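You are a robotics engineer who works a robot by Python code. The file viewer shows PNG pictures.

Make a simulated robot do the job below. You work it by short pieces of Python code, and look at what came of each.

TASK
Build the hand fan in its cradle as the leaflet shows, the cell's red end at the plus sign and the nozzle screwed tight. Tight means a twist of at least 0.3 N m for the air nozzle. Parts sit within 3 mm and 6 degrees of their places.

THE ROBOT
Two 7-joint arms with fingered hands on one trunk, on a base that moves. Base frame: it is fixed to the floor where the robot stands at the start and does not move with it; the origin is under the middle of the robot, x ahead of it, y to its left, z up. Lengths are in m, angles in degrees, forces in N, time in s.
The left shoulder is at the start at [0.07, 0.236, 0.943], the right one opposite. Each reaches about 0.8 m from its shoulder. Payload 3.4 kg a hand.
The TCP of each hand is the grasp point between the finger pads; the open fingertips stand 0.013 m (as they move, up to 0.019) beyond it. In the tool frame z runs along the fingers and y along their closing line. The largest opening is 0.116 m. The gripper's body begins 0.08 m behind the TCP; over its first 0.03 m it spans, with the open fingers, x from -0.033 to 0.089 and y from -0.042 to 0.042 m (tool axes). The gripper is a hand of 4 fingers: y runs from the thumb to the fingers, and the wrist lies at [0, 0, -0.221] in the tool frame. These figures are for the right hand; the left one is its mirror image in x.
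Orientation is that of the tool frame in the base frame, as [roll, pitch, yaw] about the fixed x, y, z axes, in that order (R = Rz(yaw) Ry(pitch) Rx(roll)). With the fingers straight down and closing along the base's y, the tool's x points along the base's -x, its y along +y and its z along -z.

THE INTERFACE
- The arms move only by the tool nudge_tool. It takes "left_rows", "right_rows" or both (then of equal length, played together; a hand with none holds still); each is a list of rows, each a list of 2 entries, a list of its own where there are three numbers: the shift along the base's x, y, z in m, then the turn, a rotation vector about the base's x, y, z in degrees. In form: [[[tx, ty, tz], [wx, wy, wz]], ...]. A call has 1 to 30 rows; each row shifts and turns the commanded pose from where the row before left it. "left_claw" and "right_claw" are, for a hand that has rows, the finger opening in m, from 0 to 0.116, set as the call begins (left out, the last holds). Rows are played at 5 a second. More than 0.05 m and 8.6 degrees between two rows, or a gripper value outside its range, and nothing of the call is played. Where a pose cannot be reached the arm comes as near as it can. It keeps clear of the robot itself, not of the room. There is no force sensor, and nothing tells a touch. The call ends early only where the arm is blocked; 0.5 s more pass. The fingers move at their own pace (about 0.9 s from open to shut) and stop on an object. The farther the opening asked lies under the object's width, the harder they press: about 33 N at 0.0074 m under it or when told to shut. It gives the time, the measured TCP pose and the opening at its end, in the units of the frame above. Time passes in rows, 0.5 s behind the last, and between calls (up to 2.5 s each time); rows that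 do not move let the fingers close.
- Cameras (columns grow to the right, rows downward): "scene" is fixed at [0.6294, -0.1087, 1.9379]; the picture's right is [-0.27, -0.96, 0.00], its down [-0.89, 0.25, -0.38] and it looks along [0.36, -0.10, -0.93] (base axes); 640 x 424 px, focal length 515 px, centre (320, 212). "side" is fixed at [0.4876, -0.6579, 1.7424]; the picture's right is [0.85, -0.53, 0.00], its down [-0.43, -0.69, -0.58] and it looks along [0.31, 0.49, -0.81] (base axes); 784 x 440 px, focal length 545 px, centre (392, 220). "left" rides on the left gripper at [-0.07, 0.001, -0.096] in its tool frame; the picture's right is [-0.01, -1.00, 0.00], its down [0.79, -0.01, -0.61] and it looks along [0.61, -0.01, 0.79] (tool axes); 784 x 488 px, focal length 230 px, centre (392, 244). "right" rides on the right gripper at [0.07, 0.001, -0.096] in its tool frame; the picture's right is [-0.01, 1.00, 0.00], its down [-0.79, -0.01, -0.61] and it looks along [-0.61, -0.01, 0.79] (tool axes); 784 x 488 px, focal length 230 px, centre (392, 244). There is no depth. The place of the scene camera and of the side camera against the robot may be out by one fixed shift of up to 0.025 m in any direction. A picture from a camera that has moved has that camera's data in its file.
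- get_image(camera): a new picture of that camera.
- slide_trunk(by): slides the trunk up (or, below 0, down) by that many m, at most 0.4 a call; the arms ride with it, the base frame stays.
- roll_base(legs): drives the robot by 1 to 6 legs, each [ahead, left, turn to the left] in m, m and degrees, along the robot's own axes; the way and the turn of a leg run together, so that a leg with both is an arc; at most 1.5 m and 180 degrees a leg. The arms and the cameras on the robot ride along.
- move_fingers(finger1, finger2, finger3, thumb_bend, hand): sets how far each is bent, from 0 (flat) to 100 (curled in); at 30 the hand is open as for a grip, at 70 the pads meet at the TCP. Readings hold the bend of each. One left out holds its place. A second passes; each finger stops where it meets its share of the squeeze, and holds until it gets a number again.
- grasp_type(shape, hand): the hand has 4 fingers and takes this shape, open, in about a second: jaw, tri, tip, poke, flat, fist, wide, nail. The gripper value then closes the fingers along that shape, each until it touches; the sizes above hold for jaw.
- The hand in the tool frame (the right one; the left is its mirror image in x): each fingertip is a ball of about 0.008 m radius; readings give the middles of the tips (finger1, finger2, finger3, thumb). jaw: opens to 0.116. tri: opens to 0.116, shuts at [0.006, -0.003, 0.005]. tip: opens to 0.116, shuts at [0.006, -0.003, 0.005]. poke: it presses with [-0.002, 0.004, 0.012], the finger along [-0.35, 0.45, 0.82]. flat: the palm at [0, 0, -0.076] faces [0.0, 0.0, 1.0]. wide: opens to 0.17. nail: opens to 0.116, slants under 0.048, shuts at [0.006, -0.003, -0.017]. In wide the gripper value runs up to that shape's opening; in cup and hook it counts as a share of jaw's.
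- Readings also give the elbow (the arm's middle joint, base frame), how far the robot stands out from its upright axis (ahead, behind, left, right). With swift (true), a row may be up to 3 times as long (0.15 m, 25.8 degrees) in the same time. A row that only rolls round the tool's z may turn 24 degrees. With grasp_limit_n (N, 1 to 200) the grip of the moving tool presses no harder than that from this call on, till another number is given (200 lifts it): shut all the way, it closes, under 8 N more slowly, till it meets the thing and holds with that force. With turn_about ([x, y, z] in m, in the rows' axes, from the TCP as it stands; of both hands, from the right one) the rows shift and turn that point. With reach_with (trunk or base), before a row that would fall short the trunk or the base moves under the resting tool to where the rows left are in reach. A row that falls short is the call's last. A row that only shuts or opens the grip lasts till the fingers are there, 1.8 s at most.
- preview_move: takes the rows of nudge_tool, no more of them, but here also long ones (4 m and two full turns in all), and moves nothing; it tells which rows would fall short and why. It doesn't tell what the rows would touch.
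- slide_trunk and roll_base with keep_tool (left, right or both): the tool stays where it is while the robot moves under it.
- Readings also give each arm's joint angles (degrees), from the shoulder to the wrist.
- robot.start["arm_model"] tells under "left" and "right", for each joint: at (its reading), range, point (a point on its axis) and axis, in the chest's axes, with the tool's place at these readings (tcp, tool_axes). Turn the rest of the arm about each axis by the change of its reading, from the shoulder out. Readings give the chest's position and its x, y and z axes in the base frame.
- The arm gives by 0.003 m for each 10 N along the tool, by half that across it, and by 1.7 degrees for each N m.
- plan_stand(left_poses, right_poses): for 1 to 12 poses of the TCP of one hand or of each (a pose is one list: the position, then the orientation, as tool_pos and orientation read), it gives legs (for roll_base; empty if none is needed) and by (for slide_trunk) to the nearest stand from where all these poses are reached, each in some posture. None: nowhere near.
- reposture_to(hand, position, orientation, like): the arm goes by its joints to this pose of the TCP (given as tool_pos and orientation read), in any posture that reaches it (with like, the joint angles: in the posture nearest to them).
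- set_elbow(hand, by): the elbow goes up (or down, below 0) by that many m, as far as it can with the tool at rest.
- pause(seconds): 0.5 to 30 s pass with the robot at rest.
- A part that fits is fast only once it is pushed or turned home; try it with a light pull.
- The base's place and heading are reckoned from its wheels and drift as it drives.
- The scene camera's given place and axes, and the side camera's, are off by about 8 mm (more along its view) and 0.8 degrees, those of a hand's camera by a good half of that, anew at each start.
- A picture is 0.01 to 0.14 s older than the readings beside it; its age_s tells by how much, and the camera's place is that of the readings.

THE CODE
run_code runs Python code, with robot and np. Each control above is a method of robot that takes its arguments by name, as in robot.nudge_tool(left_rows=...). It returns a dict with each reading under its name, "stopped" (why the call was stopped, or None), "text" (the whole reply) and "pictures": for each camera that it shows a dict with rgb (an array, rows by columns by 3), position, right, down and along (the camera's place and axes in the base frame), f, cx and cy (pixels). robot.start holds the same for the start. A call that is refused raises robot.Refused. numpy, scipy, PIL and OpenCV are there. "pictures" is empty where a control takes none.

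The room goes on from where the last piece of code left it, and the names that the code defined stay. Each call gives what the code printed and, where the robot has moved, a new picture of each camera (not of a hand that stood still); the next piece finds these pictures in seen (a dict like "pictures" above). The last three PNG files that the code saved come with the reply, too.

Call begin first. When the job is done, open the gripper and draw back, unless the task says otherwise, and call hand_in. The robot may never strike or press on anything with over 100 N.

Request:
begin()

```text
The code runs in /workdir/runs/start0.
time_s: 0.0
left_tool_pos: [0.4114, 0.0188, 1.0983]
left_orientation: [180.0, -0.1, 179.9]
left_gripper_width: 0.1157
left_shape: jaw
left_bend: [30.0, 30.0, 30.0, 30.0]
left_fingertips: [[-0.0196, 0.0661, 0.005], [0.0192, 0.0654, 0.0047], [0.0187, -0.0662, 0.0048], [-0.0187, -0.0657, 0.0054]]
left_joint angles: [147.8, 0.2, -111.4, 47.8, -33.4, 115.1, -40.6]
left_elbow: [0.2258, 0.2104, 1.1686]
right_tool_pos: [0.3323, -0.322, 1.0853]
right_orientation: [179.8, -0.1, -179.9]
right_gripper_width: 0.1157
right_shape: jaw
right_bend: [30.0, 30.0, 30.0, 30.0]
right_fingertips: [[0.0195, 0.0659, 0.0048], [-0.0192, 0.0669, 0.005], [-0.0188, -0.0664, 0.0046], [0.0194, -0.0657, 0.0054]]
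right_joint angles: [8.9, 146.6, 18.6, 88.0, -29.8, 110.3, 105.3]
right_elbow: [0.0588, -0.3788, 1.1785]
trunk travel left (down, up): [-0.45, 0.49]
robot x, y, heading: [0.0012, 0.0, 0.2]
stands out: [0.507, 0.263, 0.296, 0.451]
chest position: [0.0013, -0.0007, 0.9433]
chest axes: [[1.0, 0.0, -0.0018], [0.0, 1.0, 0.0011], [0.0018, -0.0011, 1.0]]
at 0 s; pictures: scene, right, left, side
```

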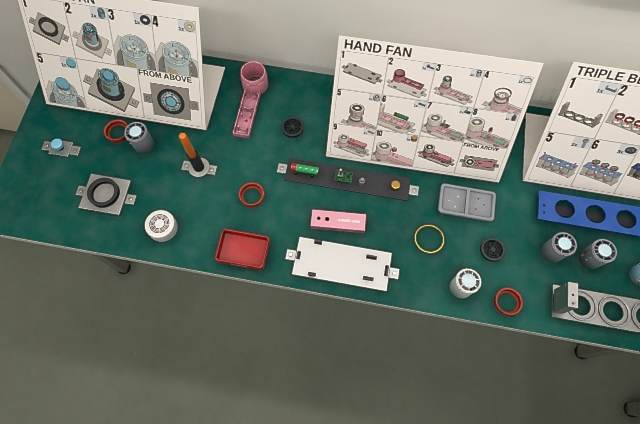

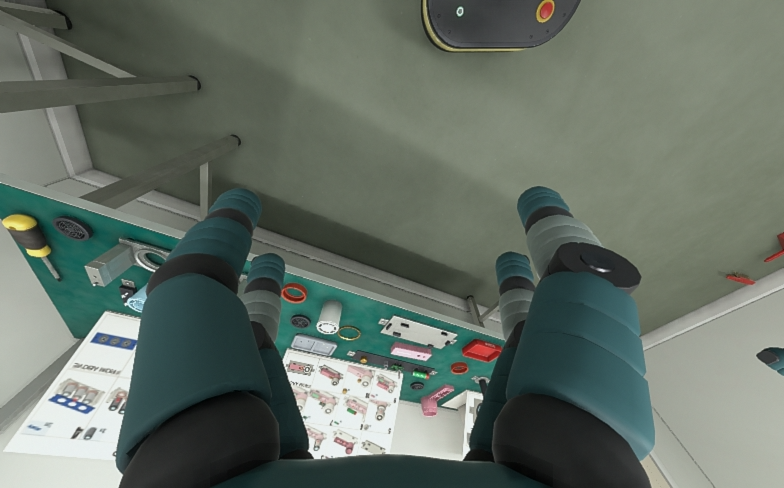

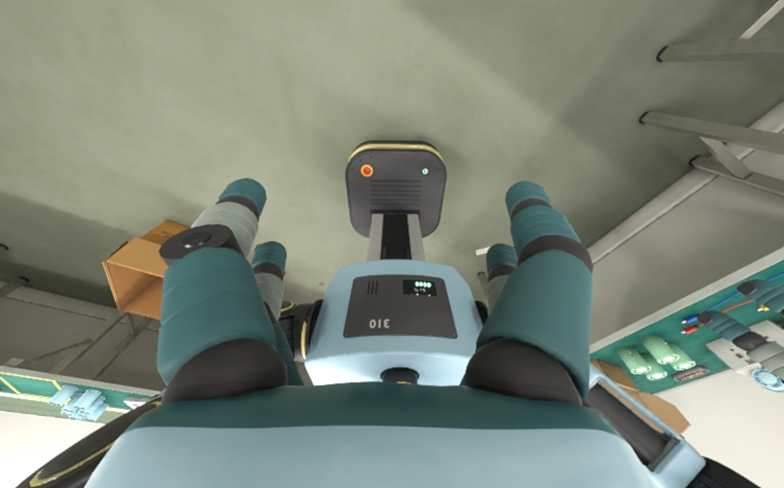

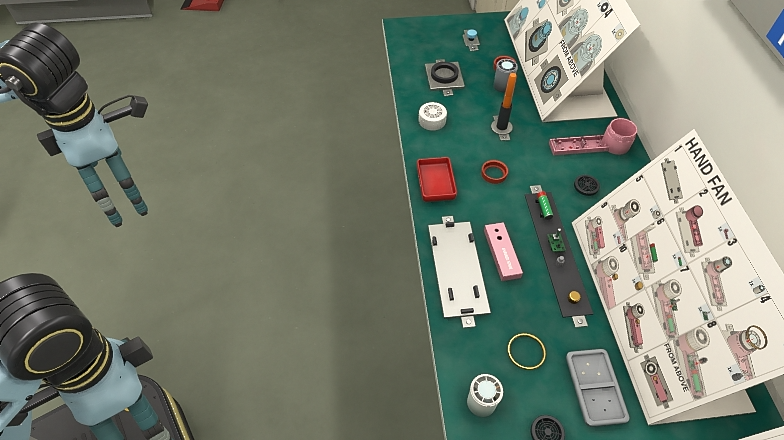

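```python
import numpy as np, cv2, json
from PIL import Image
S=robot.start
print(S.keys())
print(S['text'] if 'text' in S else '')
print(json.dumps(S['arm_model'],default=lambda x:np.array(x).tolist()))
for k,p in S['pictures'].items():
    print(k,{a:(b if a!='rgb' else b.shape) for a,b in p.items()})
def crop(img,x0,y0,x1,y1,s,name):
    im=Image.fromarray(np.asarray(img)[y0:y1,x0:x1].astype(np.uint8)).resize((int((x1-x0)*s),int((y1-y0)*s)),Image.BICUBIC)
    im.save(name)
crop(S['pictures']['scene']['rgb'],310,25,560,200,5,'a.png')
crop(S['pictures']['side']['rgb'],560,120,784,435,4,'b.png')
crop(S['pictures']['scene']['rgb'],200,50,540,330,4,'c.png')
```

```text
dict_keys(['stopped', 'text', 'time_s', 'left_tool_pos', 'left_orientation', 'left_gripper_width', 'left_shape', 'left_bend', 'left_fingertips', 'left_joint angles', 'left_elbow', 'right_tool_pos', 'right_orientation', 'right_gripper_width', 'right_shape', 'right_bend', 'right_fingertips', 'right_joint angles', 'right_elbow', 'trunk travel left (down, up)', 'robot x, y, heading', 'stands out', 'chest position', 'chest axes', 'pictures', 'arm_model'])
time_s: 0.0
left_tool_pos: [0.4114, 0.0188, 1.0983]
left_orientation: [180.0, -0.1, 179.9]
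left_gripper_width: 0.1157
left_shape: jaw
left_bend: [30.0, 30.0, 30.0, 30.0]
left_fingertips: [[-0.0196, 0.0661, 0.005], [0.0192, 0.0654, 0.0047], [0.0187, -0.0662, 0.0048], [-0.0187, -0.0657, 0.0054]]
left_joint angles: [147.8, 0.2, -111.4, 47.8, -33.4, 115.1, -40.6]
left_elbow: [0.2258, 0.2104, 1.1686]
right_tool_pos: [0.3323, -0.322, 1.0853]
right_orientation: [179.8, -0.1, -179.9]
right_gripper_width: 0.1157
right_shape: jaw
right_bend: [30.0, 30.0, 30.0, 30.0]
right_fingertips: [[0.0195, 0.0659, 0.0048], [-0.0192, 0.0669, 0.005], [-0.0188, -0.0664, 0.0046], [0.0194, -0.0657, 0.0054]]
right_joint angles: [8.9, 146.6, 18.6, 88.0, -29.8, 110.3, 105.3]
right_elbow: [0.0588, -0.3788, 1.1785]
trunk travel left (down, up): [-0.45, 0.49]
robot x, y, heading: [0.0012, 0.0, 0.2]
stands out: [0.507, 0.263, 0.296, 0.451]
chest position: [0.0013, -0.0007, 0.9433]
chest axes: [[1.0, 0.0, -0.0018], [0.0, 1.0, 0.0011], [0.0018, -0.0011, 1.0]]
{"left": {"at": [147.78, 0.18, -111.44, 47.78, -33.38, 115.12, -40.57], "range": [[-66.0, 170.0], [-23.0, 147.0], [-147.0, 147.0], [2.0, 144.0], [-164.0, 164.0], [-115.0, 115.0], [-172.0, 172.0]], "point": [[0.0683, 0.1702, 0.0], [0.0683, 0.2371, 0.0], [0.1119, 0.2374, 0.0695], [0.2226, 0.2115, 0.2261], [0.285, 0.1629, 0.2893], [0.4063, 0.0211, 0.3776], [0.4064, 0.021, 0.3226]], "axis": [[0.0, -1.0, 0.0011], [-0.8469, 0.0006, 0.5317], [-0.5317, -0.0041, -0.8469], [0.7877, 0.365, -0.4963], [-0.5877, 0.6867, -0.4278], [0.7594, 0.6507, 0.0013], [-0.0033, 0.0019, 1.0]], "slides": [false, false, false, false, false, false, false], "tcp": [0.407, 0.0207, 0.1562], "tool_axes": [[-1.0, -0.0004, -0.0033], [-0.0004, 1.0, -0.0019], [0.0033, -0.0019, -1.0]]}, "right": {"at": [8.86, 146.64, 18.64, 88.02, -29.79, 110.32, 105.32], "range": [[-66.0, 170.0],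 [-23.0, 147.0], [-147.0, 147.0], [2.0, 144.0], [-164.0, 164.0], [-115.0, 115.0], [-172.0, 172.0]], "point": [[0.0683, -0.1682, 0.0004], [0.0683, -0.2351, 0.0005], [0.0576, -0.2801, 0.0682], [0.0587, -0.3776, 0.2355], [0.1418, -0.3695, 0.2927], [0.3283, -0.3183, 0.3648], [0.3285, -0.3183, 0.3098]], "axis": [[0.0, -1.0, 0.0011], [-0.9878, -0.0002, -0.1558], [-0.1302, -0.549, 0.8256], [-0.3969, 0.7919, 0.4641], [0.9036, 0.2482, 0.3493], [-0.2642, 0.9645, -0.0017], [0.0026, -0.001, -1.0]], "slides": [false, false, false, false, false, false, false], "tcp": [0.3289, -0.3185, 0.1434], "tool_axes": [[-1.0, 0.0, -0.0026], [0.0, 1.0, -0.001], [0.0026, -0.001, -1.0]]}}
scene {'position': array([ 0.6294, -0.1087,  1.9379]), 'right': array([-0.2719, -0.9623,  0.    ]), 'down': array([-0.8917,  0.2519, -0.376 ]), 'along': array([ 0.3618, -0.1022, -0.9266]), 'f': 514.9, 'cx': 320.0, 'cy': 212.0, 'age_s': 0.044, 'rgb': (424, 640, 3)}
right {'position': array([ 0.2626, -0.3182,  1.1816]), 'right': array([9.1e-03, 1.0e+00, 7.0e-04]), 'down': array([ 0.7959, -0.0077,  0.6054]), 'along': array([ 0.6054, -0.005 , -0.796 ]), 'f': 230.4, 'cx': 392.0, 'cy': 244.0, 'age_s': 0.027, 'rgb': (488, 784, 3)}
left {'position': array([0.48  , 0.0193, 1.1945]), 'right': array([ 9.1e-03, -1.0e+00,  5.0e-04]), 'down': array([-0.7942, -0.0069,  0.6075]), 'along': array([-0.6075, -0.006 , -0.7943]), 'f': 230.4, 'cx': 392.0, 'cy': 244.0, 'age_s': 0.024, 'rgb': (488, 784, 3)}
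side {'position': array([ 0.4876, -0.6579,  1.7424]), 'right': array([ 0.8458, -0.5335,  0.    ]), 'down': array([-0.4333, -0.6869, -0.5834]), 'along': array([ 0.3113,  0.4935, -0.8122]), 'f': 545.2, 'cx': 392.0, 'cy': 220.0, 'age_s': 0.041, 'rgb': (440, 784, 3)}
at 0 s; pictures: a.png, b.png, c.png
```

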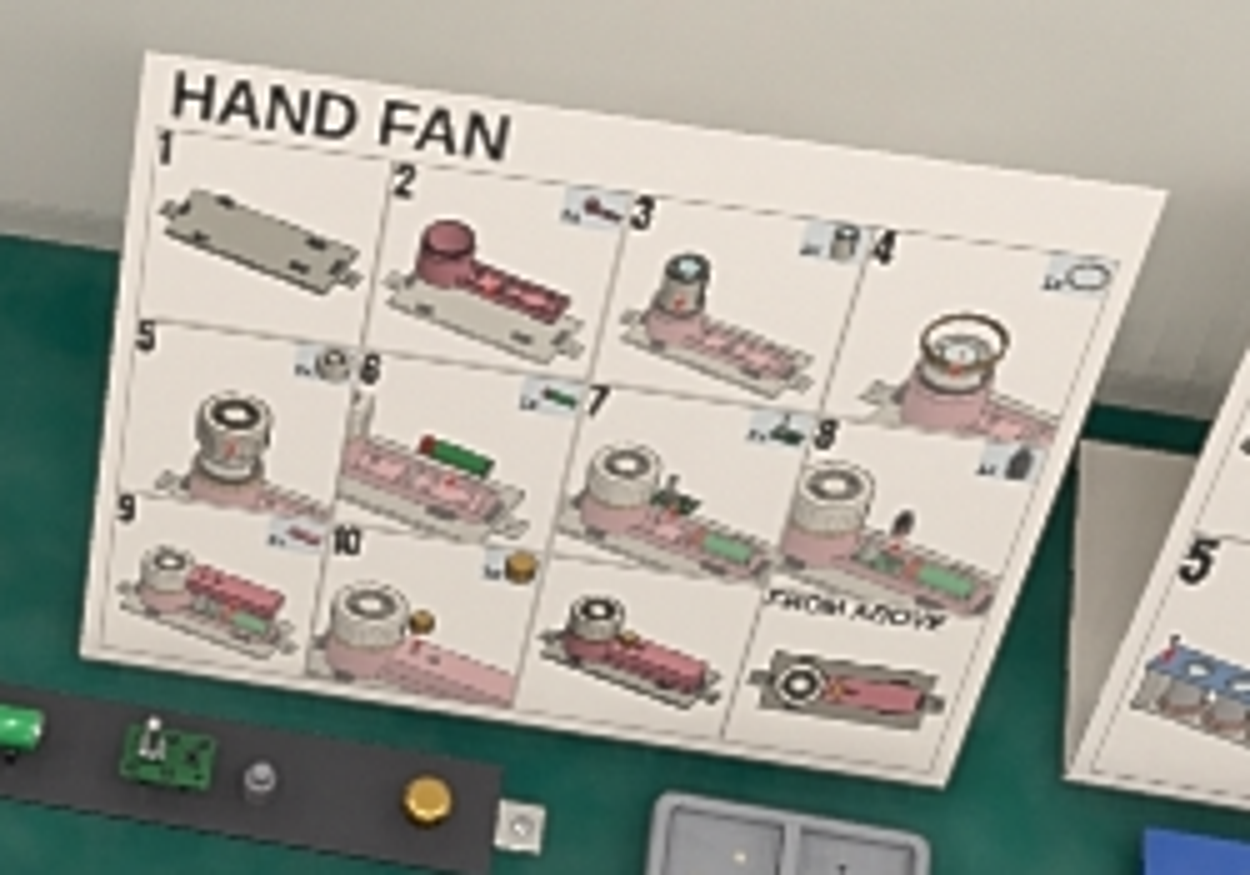

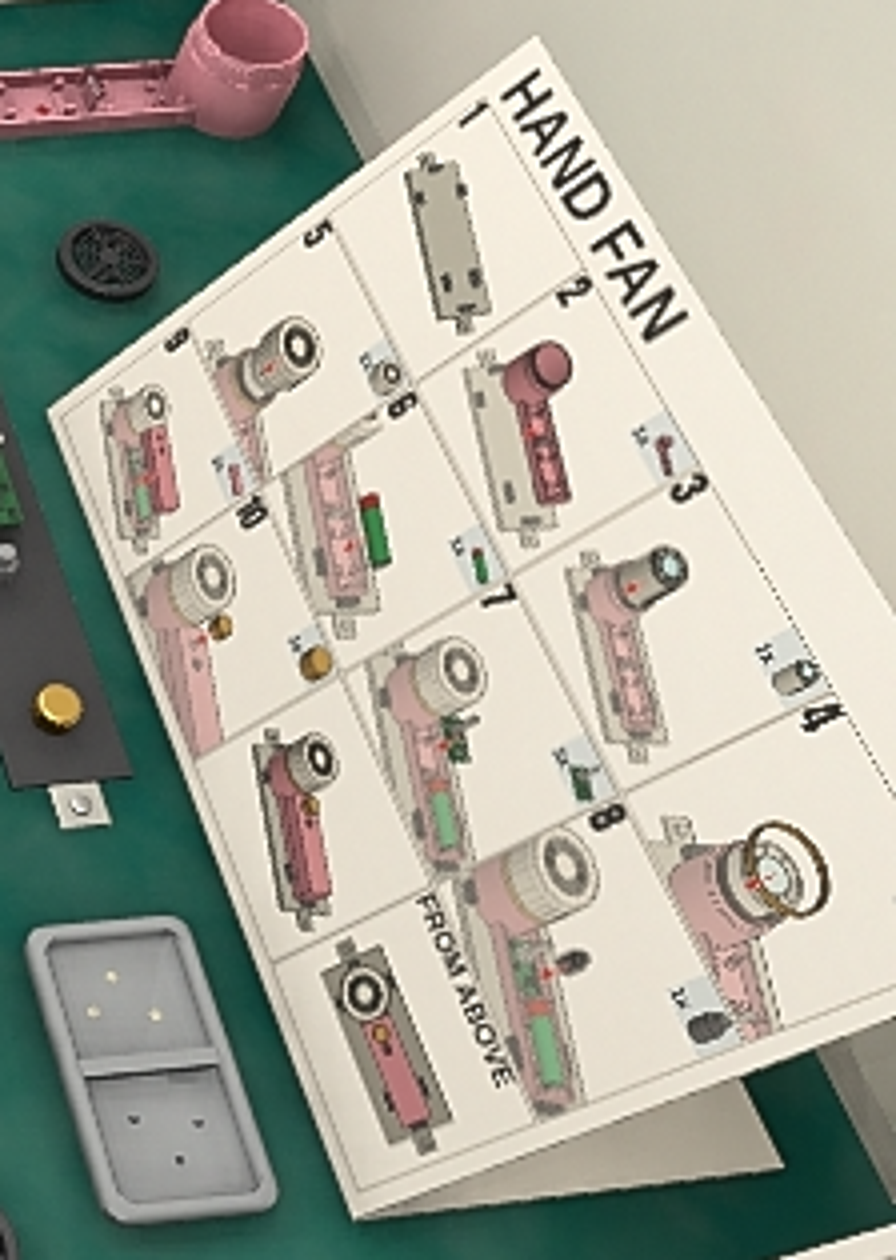

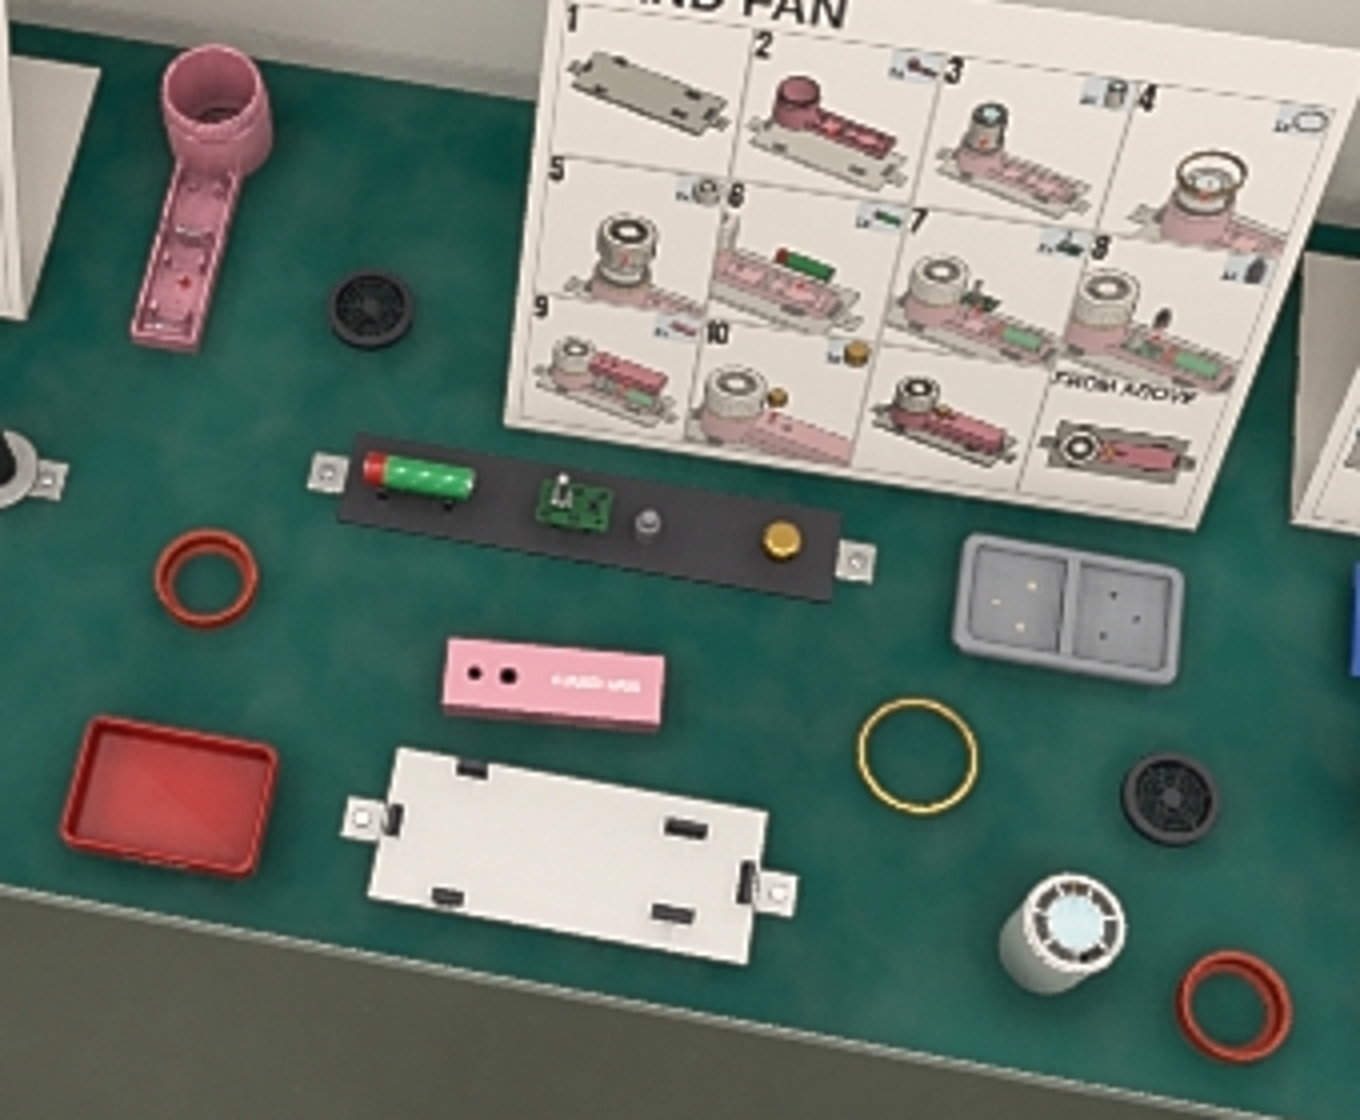

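```python
def ray(p,u,v):
    d=np.array(p['along'])+np.array(p['right'])*(u-p['cx'])/p['f']+np.array(p['down'])*(v-p['cy'])/p['f']
    return np.array(p['position'],float),d/np.linalg.norm(d)
def tri(obs):
    A=np.zeros((3,3));b=np.zeros(3);R=[]
    for p,u,v in obs:
        o,d=ray(p,u,v);M=np.eye(3)-np.outer(d,d);A+=M;b+=M@o;R.append((o,M))
    x=np.linalg.solve(A,b)
    return x,[float(np.linalg.norm(M@(x-o))) for o,M in R]
def onz(p,u,v,z):
    o,d=ray(p,u,v);return o+d*(z-o[2])/d[2]
def proj(p,x):
    x=np.asarray(x,float)-np.array(p['position']);z=x@np.array(p['along'])
    return np.stack([p['cx']+p['f']*(x@np.array(p['right']))/z,p['cy']+p['f']*(x@np.array(p['down']))/z],-1)
np.set_printoptions(precision=4,suppress=True,linewidth=150)
sc=S['pictures']['scene'];sd=S['pictures']['side']
pts={'cr_boltL':((290.5,254.5),(448,220)),'cr_boltR':((394.7,273),(468,322)),'ring':((429.5,239),(527,351)),'knob':((395.5,185),(574.5,296.5)),'nozzle':((160,222),(432.5,112)),
'motor_top':((468.5,281),(486,389)),'cup':((253,72),(623,128)),'railL':((282,168),(536,189)),'railR':((414,190.5),(580,321.5)),'motor2':((135,132),(507,66)),'leafTL':((339,35),(694,129)),'leafBL':((326.5,156),(572,222.5)),'leafBR':((499,182),(648.5,425))}
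for k,(a,b) in pts.items():
    print(k,*tri([(sc,*a),(sd,*b)]))
for uv in [(0,237),(300,286),(640,352)]:
    print(onz(sc,*uv,0.78))
crop(sd['rgb'],380,0,660,250,5,'a.png')
crop(sd['rgb'],400,180,660,440,5,'b.png')
crop(sc['rgb'],0,0,280,280,5,'c.png')
```

```text
cr_boltL [ 0.9818 -0.1357  0.7719] [0.017363698047716473, 0.017363698047716185]
cr_boltR [ 0.871  -0.3564  0.7762] [0.017871108711655224, 0.017871108711654888]
ring [ 0.9282 -0.4625  0.7762] [0.01717078615643144, 0.017170786156431212]
knob [ 1.0799 -0.4273  0.7839] [0.018249777389163835, 0.018249777389163828]
nozzle [1.1323 0.1414 0.7988] [0.019299140561100738, 0.019299140561100277]
motor_top [ 0.797  -0.4907  0.8425] [0.01664254930307087, 0.016642549303070867]
cup [ 1.4727 -0.1633  0.821 ] [0.019460586642213472, 0.019460586642213284]
railL [ 1.2068 -0.1712  0.7711] [0.018815037750780764, 0.018815037750780885]
railR [ 1.0586 -0.4702  0.7707] [0.018191570619921354, 0.018191570619920897]
motor2 [1.3742 0.1562 0.8279] [0.01726882084685248, 0.01726882084685187]
leafTL [ 1.3492 -0.352   1.0407] [0.01725854395646407, 0.017258543956464503]
leafBL [ 1.2073 -0.2875  0.7756] [0.01840358801895491, 0.0184035880189547]
leafBR [ 1.0206 -0.6787  0.7751] [0.019201625263265965, 0.019201625263265337]
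[1.2268 0.5139 0.78  ]
[ 0.9178 -0.1425  0.78  ]
[ 0.5735 -0.8197  0.78  ]
at 0 s; pictures: a.png, b.png, c.png
```

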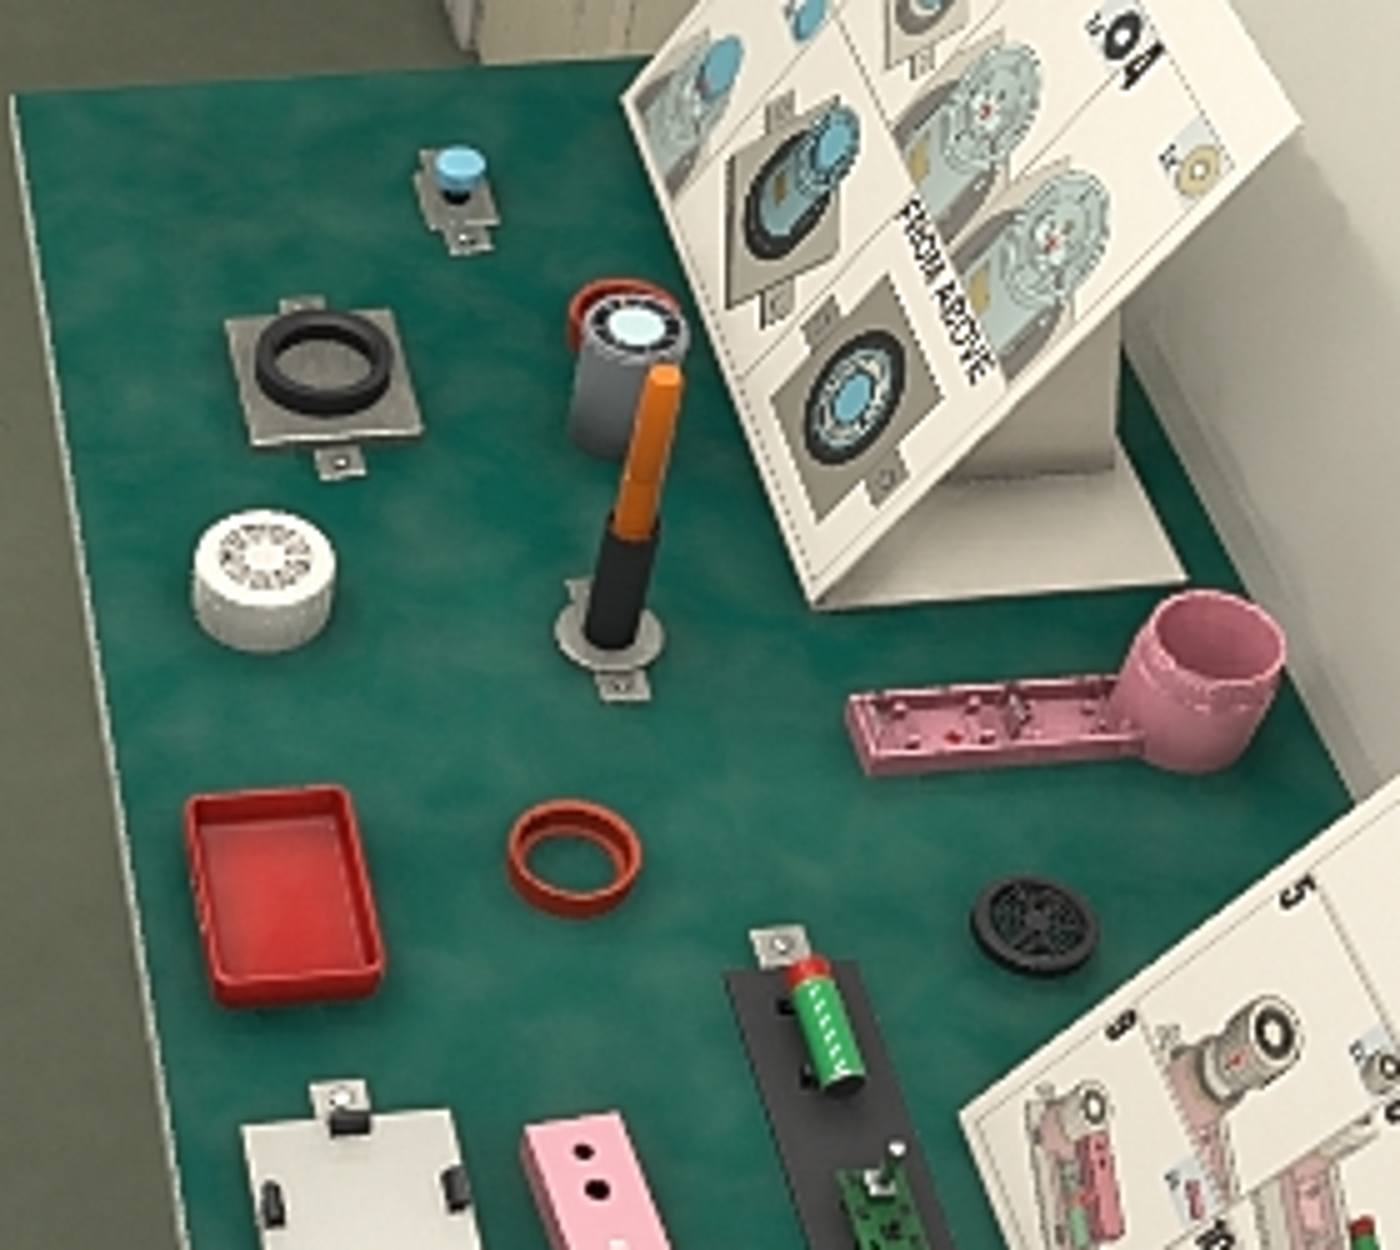

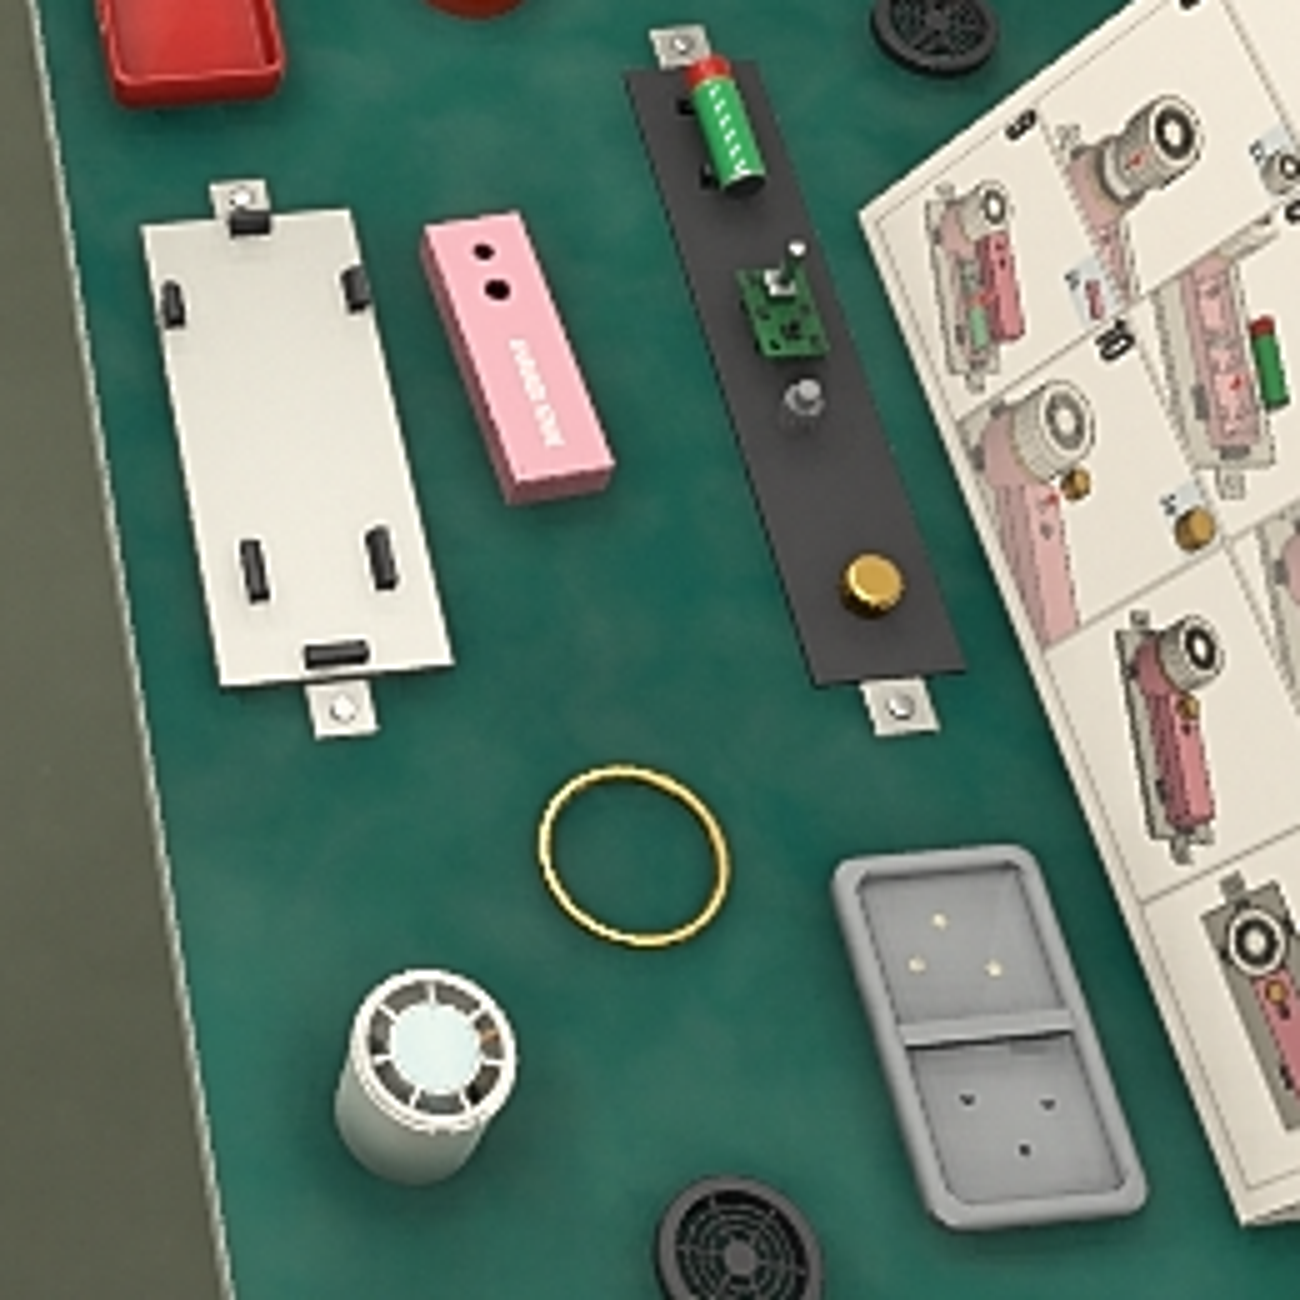

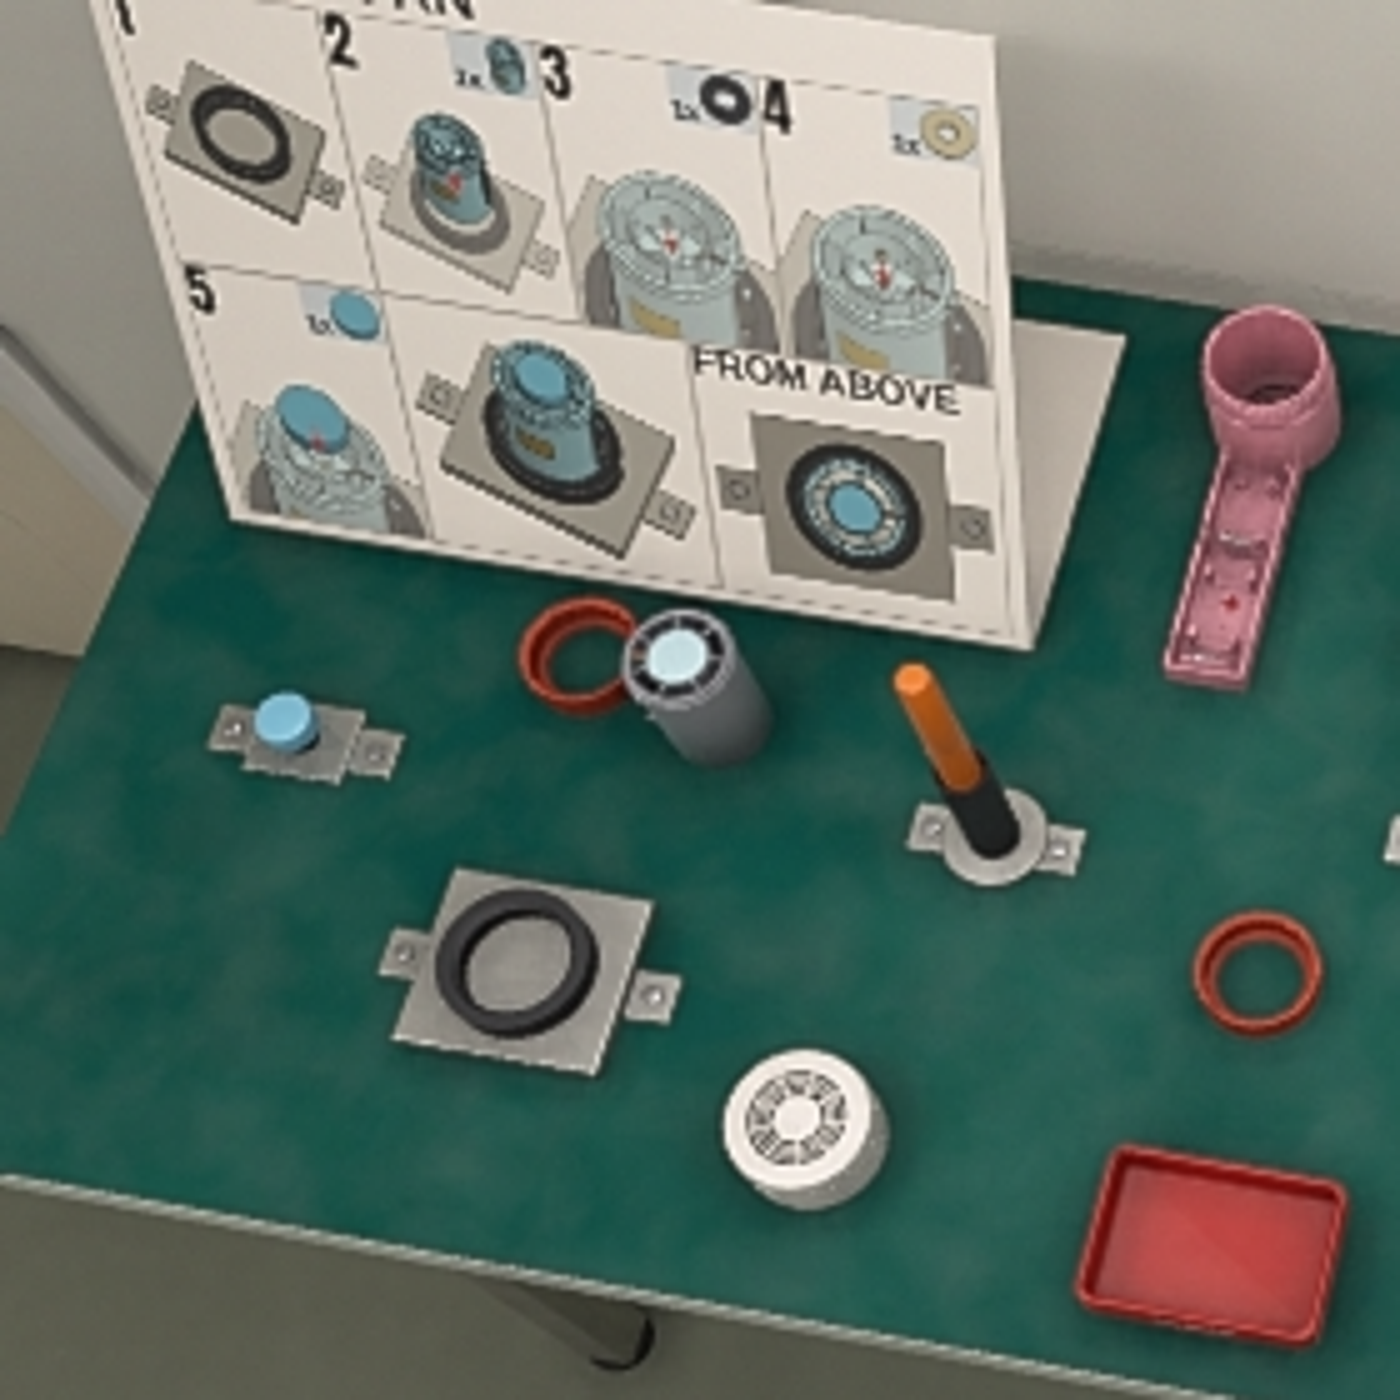

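```python
import time,pickle
from scipy.spatial.transform import Rotation as Rot
def Rm(rpy): return Rot.from_euler('xyz',rpy,degrees=True).as_matrix()
def rpy(R): return Rot.from_matrix(R).as_euler('xyz',degrees=True)
def Rz(a): return Rot.from_euler('z',a,degrees=True).as_matrix()
def Rx(a): return Rot.from_euler('x',a,degrees=True).as_matrix()
def Ry(a): return Rot.from_euler('y',a,degrees=True).as_matrix()
ST=dict(S)
def upd(r):
    global ST
    for k,v in r.items():
        if k!='pictures': ST[k]=v
    if r.get('stopped'): print('STOPPED:',r['stopped'])
    return r
def pose(h): return np.array(ST[h+'_tool_pos'],float),Rm(ST[h+'_orientation'])
for uv in [(122,268),(583,352),(632,408)]:
    print(onz(sc,*uv,0.0))
HD=-26.6
O=np.array([0.926,-0.246,0]);RT=Rz(HD)
def W(a,b,z): return O+RT@np.array([a,b,z])
def T(x): return (np.asarray(x)-O)@RT
for uv in [(122,268),(583,352),(632,408)]:
    print(T(onz(sc,*uv,0.0)))
pr=S['pictures']['right']
for uv in [(236,141),(196,83),(60,18),(472,298)]:
    print(uv,T(onz(pr,*uv,0.0)))
r=upd(robot.slide_trunk(by=0.15));print(r['text'])
tg=W(-0.60,0,0);print(tg)
r=upd(robot.roll_base(legs=[[float(tg[0]),float(tg[1]),0],[0,0,HD-0.2]]));print(r['text'])
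```

```text
[1.3693 0.4827 0.    ]
[ 0.5926 -1.098   0.    ]
[ 0.3715 -1.1765  0.    ]
[0.0701 0.85   0.    ]
[ 0.0834 -0.9111  0.    ]
[-0.0792 -1.0803  0.    ]
(236, 141) [ 0.0166 -0.9128  0.    ]
(196, 83) [-0.156  -1.0802  0.    ]
(60, 18) [-0.1568 -1.5259  0.    ]
(472, 298) [0.4484 0.8318 0.    ]
time_s: 2.2
left_tool_pos: [0.4122, 0.0184, 1.2464]
left_orientation: [179.9, -0.2, 179.9]
left_gripper_width: 0.1157
left_shape: jaw
left_bend: [30.0, 30.0, 30.0, 30.0]
left_fingertips: [[-0.0196, 0.0661, 0.005], [0.0192, 0.0654, 0.0047], [0.0187, -0.0662, 0.0048], [-0.0187, -0.0657, 0.0054]]
left_joint angles: [147.8, 0.2, -111.6, 48.1, -33.3, 114.9, -40.5]
left_elbow: [0.2252, 0.2104, 1.3185]
right_tool_pos: [0.3332, -0.3205, 1.2348]
right_orientation: [179.8, -0.1, -179.9]
right_gripper_width: 0.1157
right_shape: jaw
right_bend: [30.0, 30.0, 30.0, 30.0]
right_fingertips: [[0.0195, 0.0659, 0.0048], [-0.0192, 0.0669, 0.005], [-0.0188, -0.0664, 0.0046], [0.0194, -0.0657, 0.0054]]
right_joint angles: [8.9, 146.6, 18.5, 88.2, -29.8, 110.2, 105.3]
right_elbow: [0.0587, -0.3782, 1.3272]
trunk travel left (down, up): [-0.6, 0.34]
robot x, y, heading: [0.0012, 0.0, 0.2]
stands out: [0.507, 0.263, 0.297, 0.451]
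chest position: [0.0018, -0.0005, 1.0942]
chest axes: [[1.0, 0.0, -0.0017], [0.0, 1.0, 0.0009], [0.0017, -0.0009, 1.0]]
[0.3895 0.0227 0.    ]
time_s: 6.4
left_tool_pos: [0.7563, -0.1514, 1.2466]
left_orientation: [-180.0, -0.1, 152.9]
left_gripper_width: 0.1157
left_shape: jaw
left_bend: [30.0, 30.0, 30.0, 30.0]
left_fingertips: [[-0.0196, 0.0661, 0.005], [0.0192, 0.0654, 0.0047], [0.0187, -0.0662, 0.0048], [-0.0187, -0.0657, 0.0054]]
left_joint angles: [147.8, 0.1, -111.6, 47.7, -33.3, 115.2, -40.7]
left_elbow: [0.6747, 0.1063, 1.3177]
right_tool_pos: [0.5307, -0.4166, 1.2345]
right_orientation: [179.9, -0.1, 153.0]
right_gripper_width: 0.1157
right_shape: jaw
right_bend: [30.0, 30.0, 30.0, 30.0]
right_fingertips: [[0.0195, 0.0659, 0.0048], [-0.0192, 0.0669, 0.005], [-0.0188, -0.0664, 0.0046], [0.0194, -0.0657, 0.0054]]
right_joint angles: [8.8, 146.7, 18.6, 87.9, -29.7, 110.3, 105.3]
right_elbow: [0.2647, -0.3435, 1.3281]
trunk travel left (down, up): [-0.6, 0.34]
robot x, y, heading: [0.3787, 0.0201, -27.0]
stands out: [0.507, 0.263, 0.297, 0.45]
chest position: [0.3827, 0.0183, 1.0942]
chest axes: [[0.89, -0.4559, -0.0021], [0.4559, 0.89, 0.0006], [0.0016, -0.0015, 1.0]]
at 6 s; pictures: scene, right, left, side
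```

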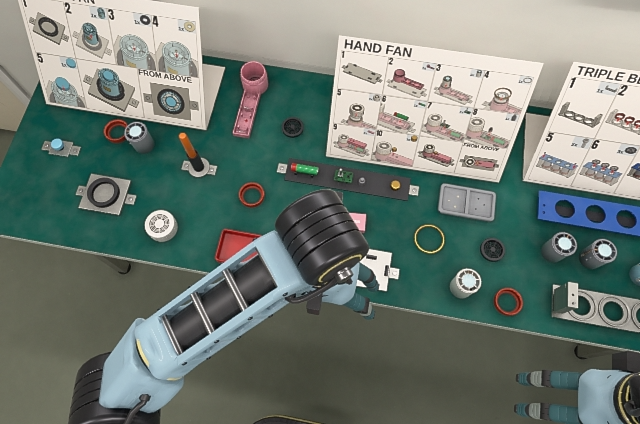

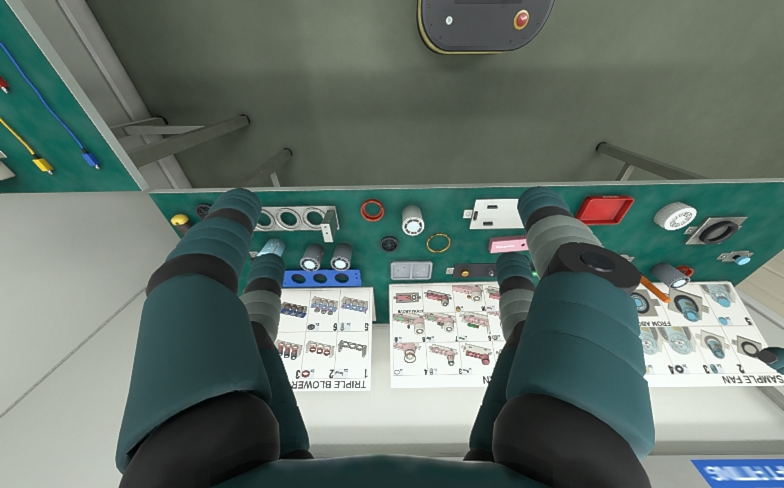

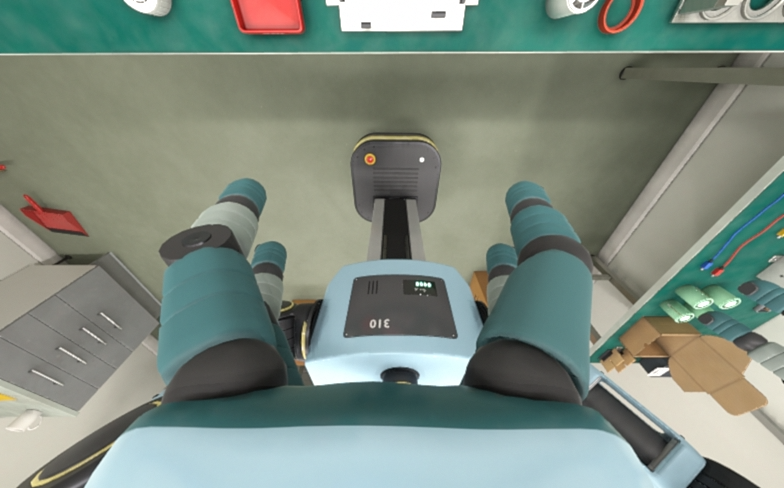

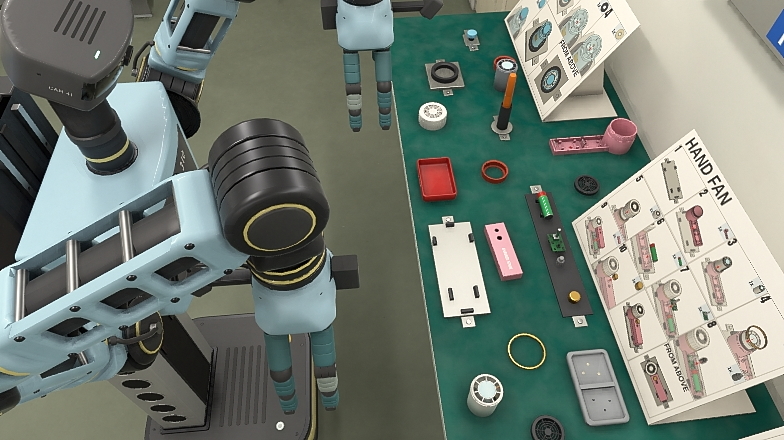

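```python
AM=S['arm_model']
def fk(h,q,pts=False):
    m=AM[h];R=np.eye(3);t=np.zeros(3);P=[]
    for i in range(7):
        ax=np.array(m['axis'][i]);p=np.array(m['point'][i])
        P.append(R@p+t)
        Ri=Rot.from_rotvec(ax/np.linalg.norm(ax)*np.radians(q[i]-m['at'][i])).as_matrix()
        t=R@(p-Ri@p)+t;R=R@Ri
    x=R@np.array(m['tcp'])+t;Rt=R@np.array(m['tool_axes']).T
    return (x,Rt,P) if pts else (x,Rt)
def chest(): return np.array(ST['chest position']),np.array(ST['chest axes']).T
for h in ['left','right']:
    x,R=fk(h,ST[h+'_joint angles']);c,C=chest();print(c+C@x,rpy(C@R),ST[h+'_tool_pos'])
    x,R=fk(h,ST[h+'_joint angles']);c,C=chest();print(c+C.T@x,rpy(C.T@R),ST[h+'_tool_pos'])
    x,R,P=fk(h,[0,0,0,0,0,0,0],True);print(x,R,np.array(P))
print(robot.preview_move(right_rows=[[[0.1,0,-0.3],[0,0,0]]])['text'])
```

```text
[ 0.7548 -0.1489  1.2494] [179.9706   0.0104 152.8677] [0.7563, -0.1514, 1.2466]
[0.7351 0.2226 1.2509] [-179.9092    0.2225 -152.8847] [0.7563, -0.1514, 1.2466]
[ 0.0698  0.2362 -0.7985] [[ 0.0001  1.      0.0018]
 [ 1.     -0.0001 -0.001 ]
 [-0.001   0.0018 -1.    ]] [[ 0.0683  0.1702  0.    ]
 [ 0.0683  0.2371 -0.0001]
 [ 0.0685  0.237  -0.0822]
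 [ 0.0975  0.2367 -0.2735]
 [ 0.069   0.2366 -0.3706]
 [ 0.0693  0.2364 -0.5771]
 [ 0.0695  0.2364 -0.6321]]
[ 0.5308 -0.4154  1.2369] [179.9428   0.0385 152.8295] [0.5307, -0.4166, 1.2345]
[ 0.8206 -0.1149  1.2388] [-179.9371    0.2507 -152.9228] [0.5307, -0.4166, 1.2345]
[ 0.0696 -0.2359 -0.7979] [[-0.0001  1.      0.0017]
 [ 1.      0.0001 -0.001 ]
 [-0.001   0.0017 -1.    ]] [[ 0.0683 -0.1682  0.0004]
 [ 0.0683 -0.2351  0.0005]
 [ 0.0684 -0.2352 -0.0815]
 [ 0.0974 -0.2354 -0.273 ]
 [ 0.0689 -0.2355 -0.3701]
 [ 0.0693 -0.2357 -0.5765]
 [ 0.0693 -0.2357 -0.6315]]
every row is in reach
right fingertips at the last pose, as now bent (base frame): [[0.643, -0.349, 0.93], [0.677, -0.366, 0.93], [0.617, -0.484, 0.93], [0.583, -0.466, 0.93]]
at 6 s; pictures: scene, side
```

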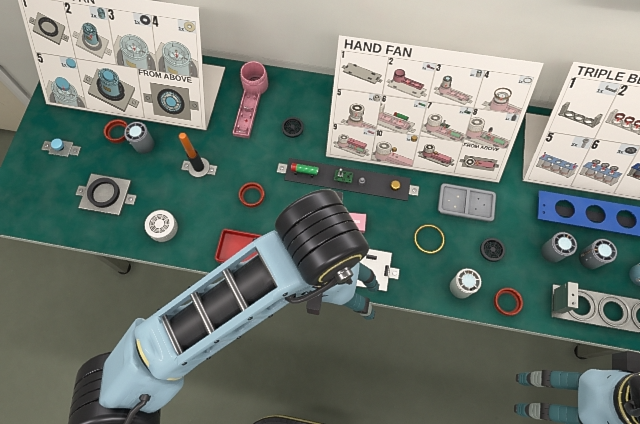

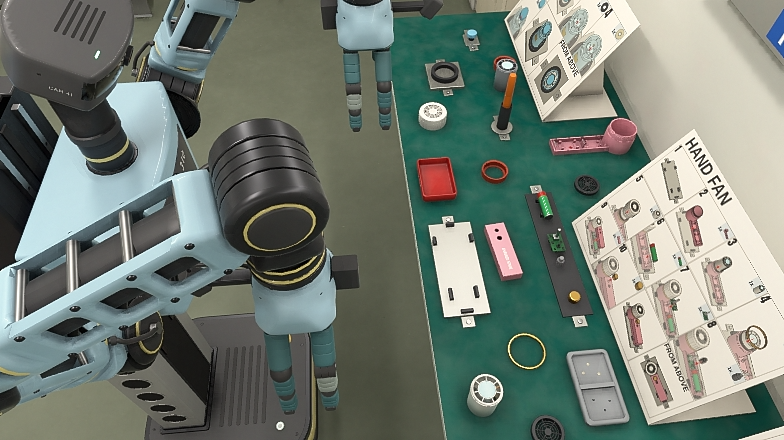

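```python
R0=Rm([180,0,180])
def Rd(psi,tilt=0):
    # hand down, yaw psi in table frame; tilt>0 swings fingers toward tool -x
    return RT@Rz(psi)@R0@Ry(-tilt)
def info(h):
    p,R=pose(h);Rr=RT.T@R@R0.T
    print(h,'T',T(p),'rot zyx',Rot.from_matrix(Rr).as_euler('ZYX',degrees=True).round(2),'w',ST[h+'_gripper_width'],'q',ST[h+'_joint angles'],'elbowT',T(ST[h+'_elbow']).round(3))
def rows_for(p0,Ra,p1,Rb,step,astep,n=None,rv=None):
    d=np.array(p1)-p0
    if rv is None: rv=Rot.from_matrix(Rb@Ra.T).as_rotvec(degrees=True)
    if n is None: n=max(1,int(np.ceil(np.linalg.norm(d)/step)),int(np.ceil(np.linalg.norm(rv)/astep)))
    return [[(d/n).tolist(),(np.array(rv)/n).tolist()] for _ in range(n)]
LAST={}
def play(h,rows,**kw):
    r=None
    for i in range(0,len(rows),30):
        r=upd(robot.nudge_tool(**{h+'_rows':rows[i:i+30]},**kw))
        LAST.update(r['pictures'])
        if r['stopped']: break
    return r
def goto(h,p,R=None,step=0.03,astep=7,claw=None,check=True,**kw):
    p0,Ra=pose(h)
    if R is None:R=Ra
    rows=rows_for(p0,Ra,p,R,step,astep)
    if check and len(rows)<=30:
        t=robot.preview_move(**{h+'_rows':rows})['text']
        if not t.startswith('every row is in reach'):
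            print('PREVIEW:',t);return None
    if claw is not None: kw[h+'_claw']=claw
    return play(h,rows,**kw)
r=goto('right',W(-0.25,-0.28,1.10),Rd(0));print(r['text'])
r=goto('left',W(-0.25,0.28,1.10),Rd(90));info('left');info('right')
print(T([*ST['robot x, y, heading'][:2],0]))
```

```text
time_s: 8.7
left_tool_pos: [0.7544, -0.1514, 1.2482]
left_orientation: [179.9, -0.1, 152.9]
left_gripper_width: 0.1157
left_shape: jaw
left_bend: [30.0, 30.0, 30.0, 30.0]
left_fingertips: [[-0.0196, 0.0661, 0.005], [0.0192, 0.0654, 0.0047], [0.0187, -0.0662, 0.0048], [-0.0187, -0.0657, 0.0054]]
left_joint angles: [147.8, 0.1, -111.6, 47.8, -33.2, 115.1, -40.6]
left_elbow: [0.6776, 0.1056, 1.3201]
right_tool_pos: [0.5767, -0.385, 1.1014]
right_orientation: [-179.9, 0.1, 153.3]
right_gripper_width: 0.1157
right_shape: jaw
right_bend: [30.0, 30.0, 30.0, 30.0]
right_fingertips: [[0.0195, 0.0659, 0.0048], [-0.0192, 0.0669, 0.005], [-0.0188, -0.0664, 0.0046], [0.0194, -0.0657, 0.0054]]
right_joint angles: [0.8, 135.2, 25.1, 112.5, -39.5, 90.7, 122.8]
right_elbow: [0.271, -0.3961, 1.298]
right joints allow a turn about the tool's z of: [50.0, -310.0]
trunk travel left (down, up): [-0.6, 0.34]
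robot x, y, heading: [0.3787, 0.0201, -27.0]
stands out: [0.507, 0.263, 0.296, 0.499]
chest position: [0.3823, 0.0179, 1.0944]
chest axes: [[0.8902, -0.4556, -0.0019], [0.4556, 0.8902, 0.0011], [0.0012, -0.0018, 1.0]]
left T [-0.2515  0.2804  1.1002] rot zyx [89.9 -0.1 -0.2] w 0.1157 q [154.2, 66.9, -118.6, 113.6, -55.9, 109.4, 46.9] elbowT [-0.464  0.47   1.205]
right T [-0.2511 -0.2796  1.1014] rot zyx [-0.1 -0.1 -0.1] w 0.1157 q [0.7, 135.3, 25.2, 112.3, -39.4, 90.9, 122.7] elbowT [-0.517 -0.427  1.299]
[-0.6085 -0.0071  0.    ]
at 13 s; pictures: scene, right, left, side
```

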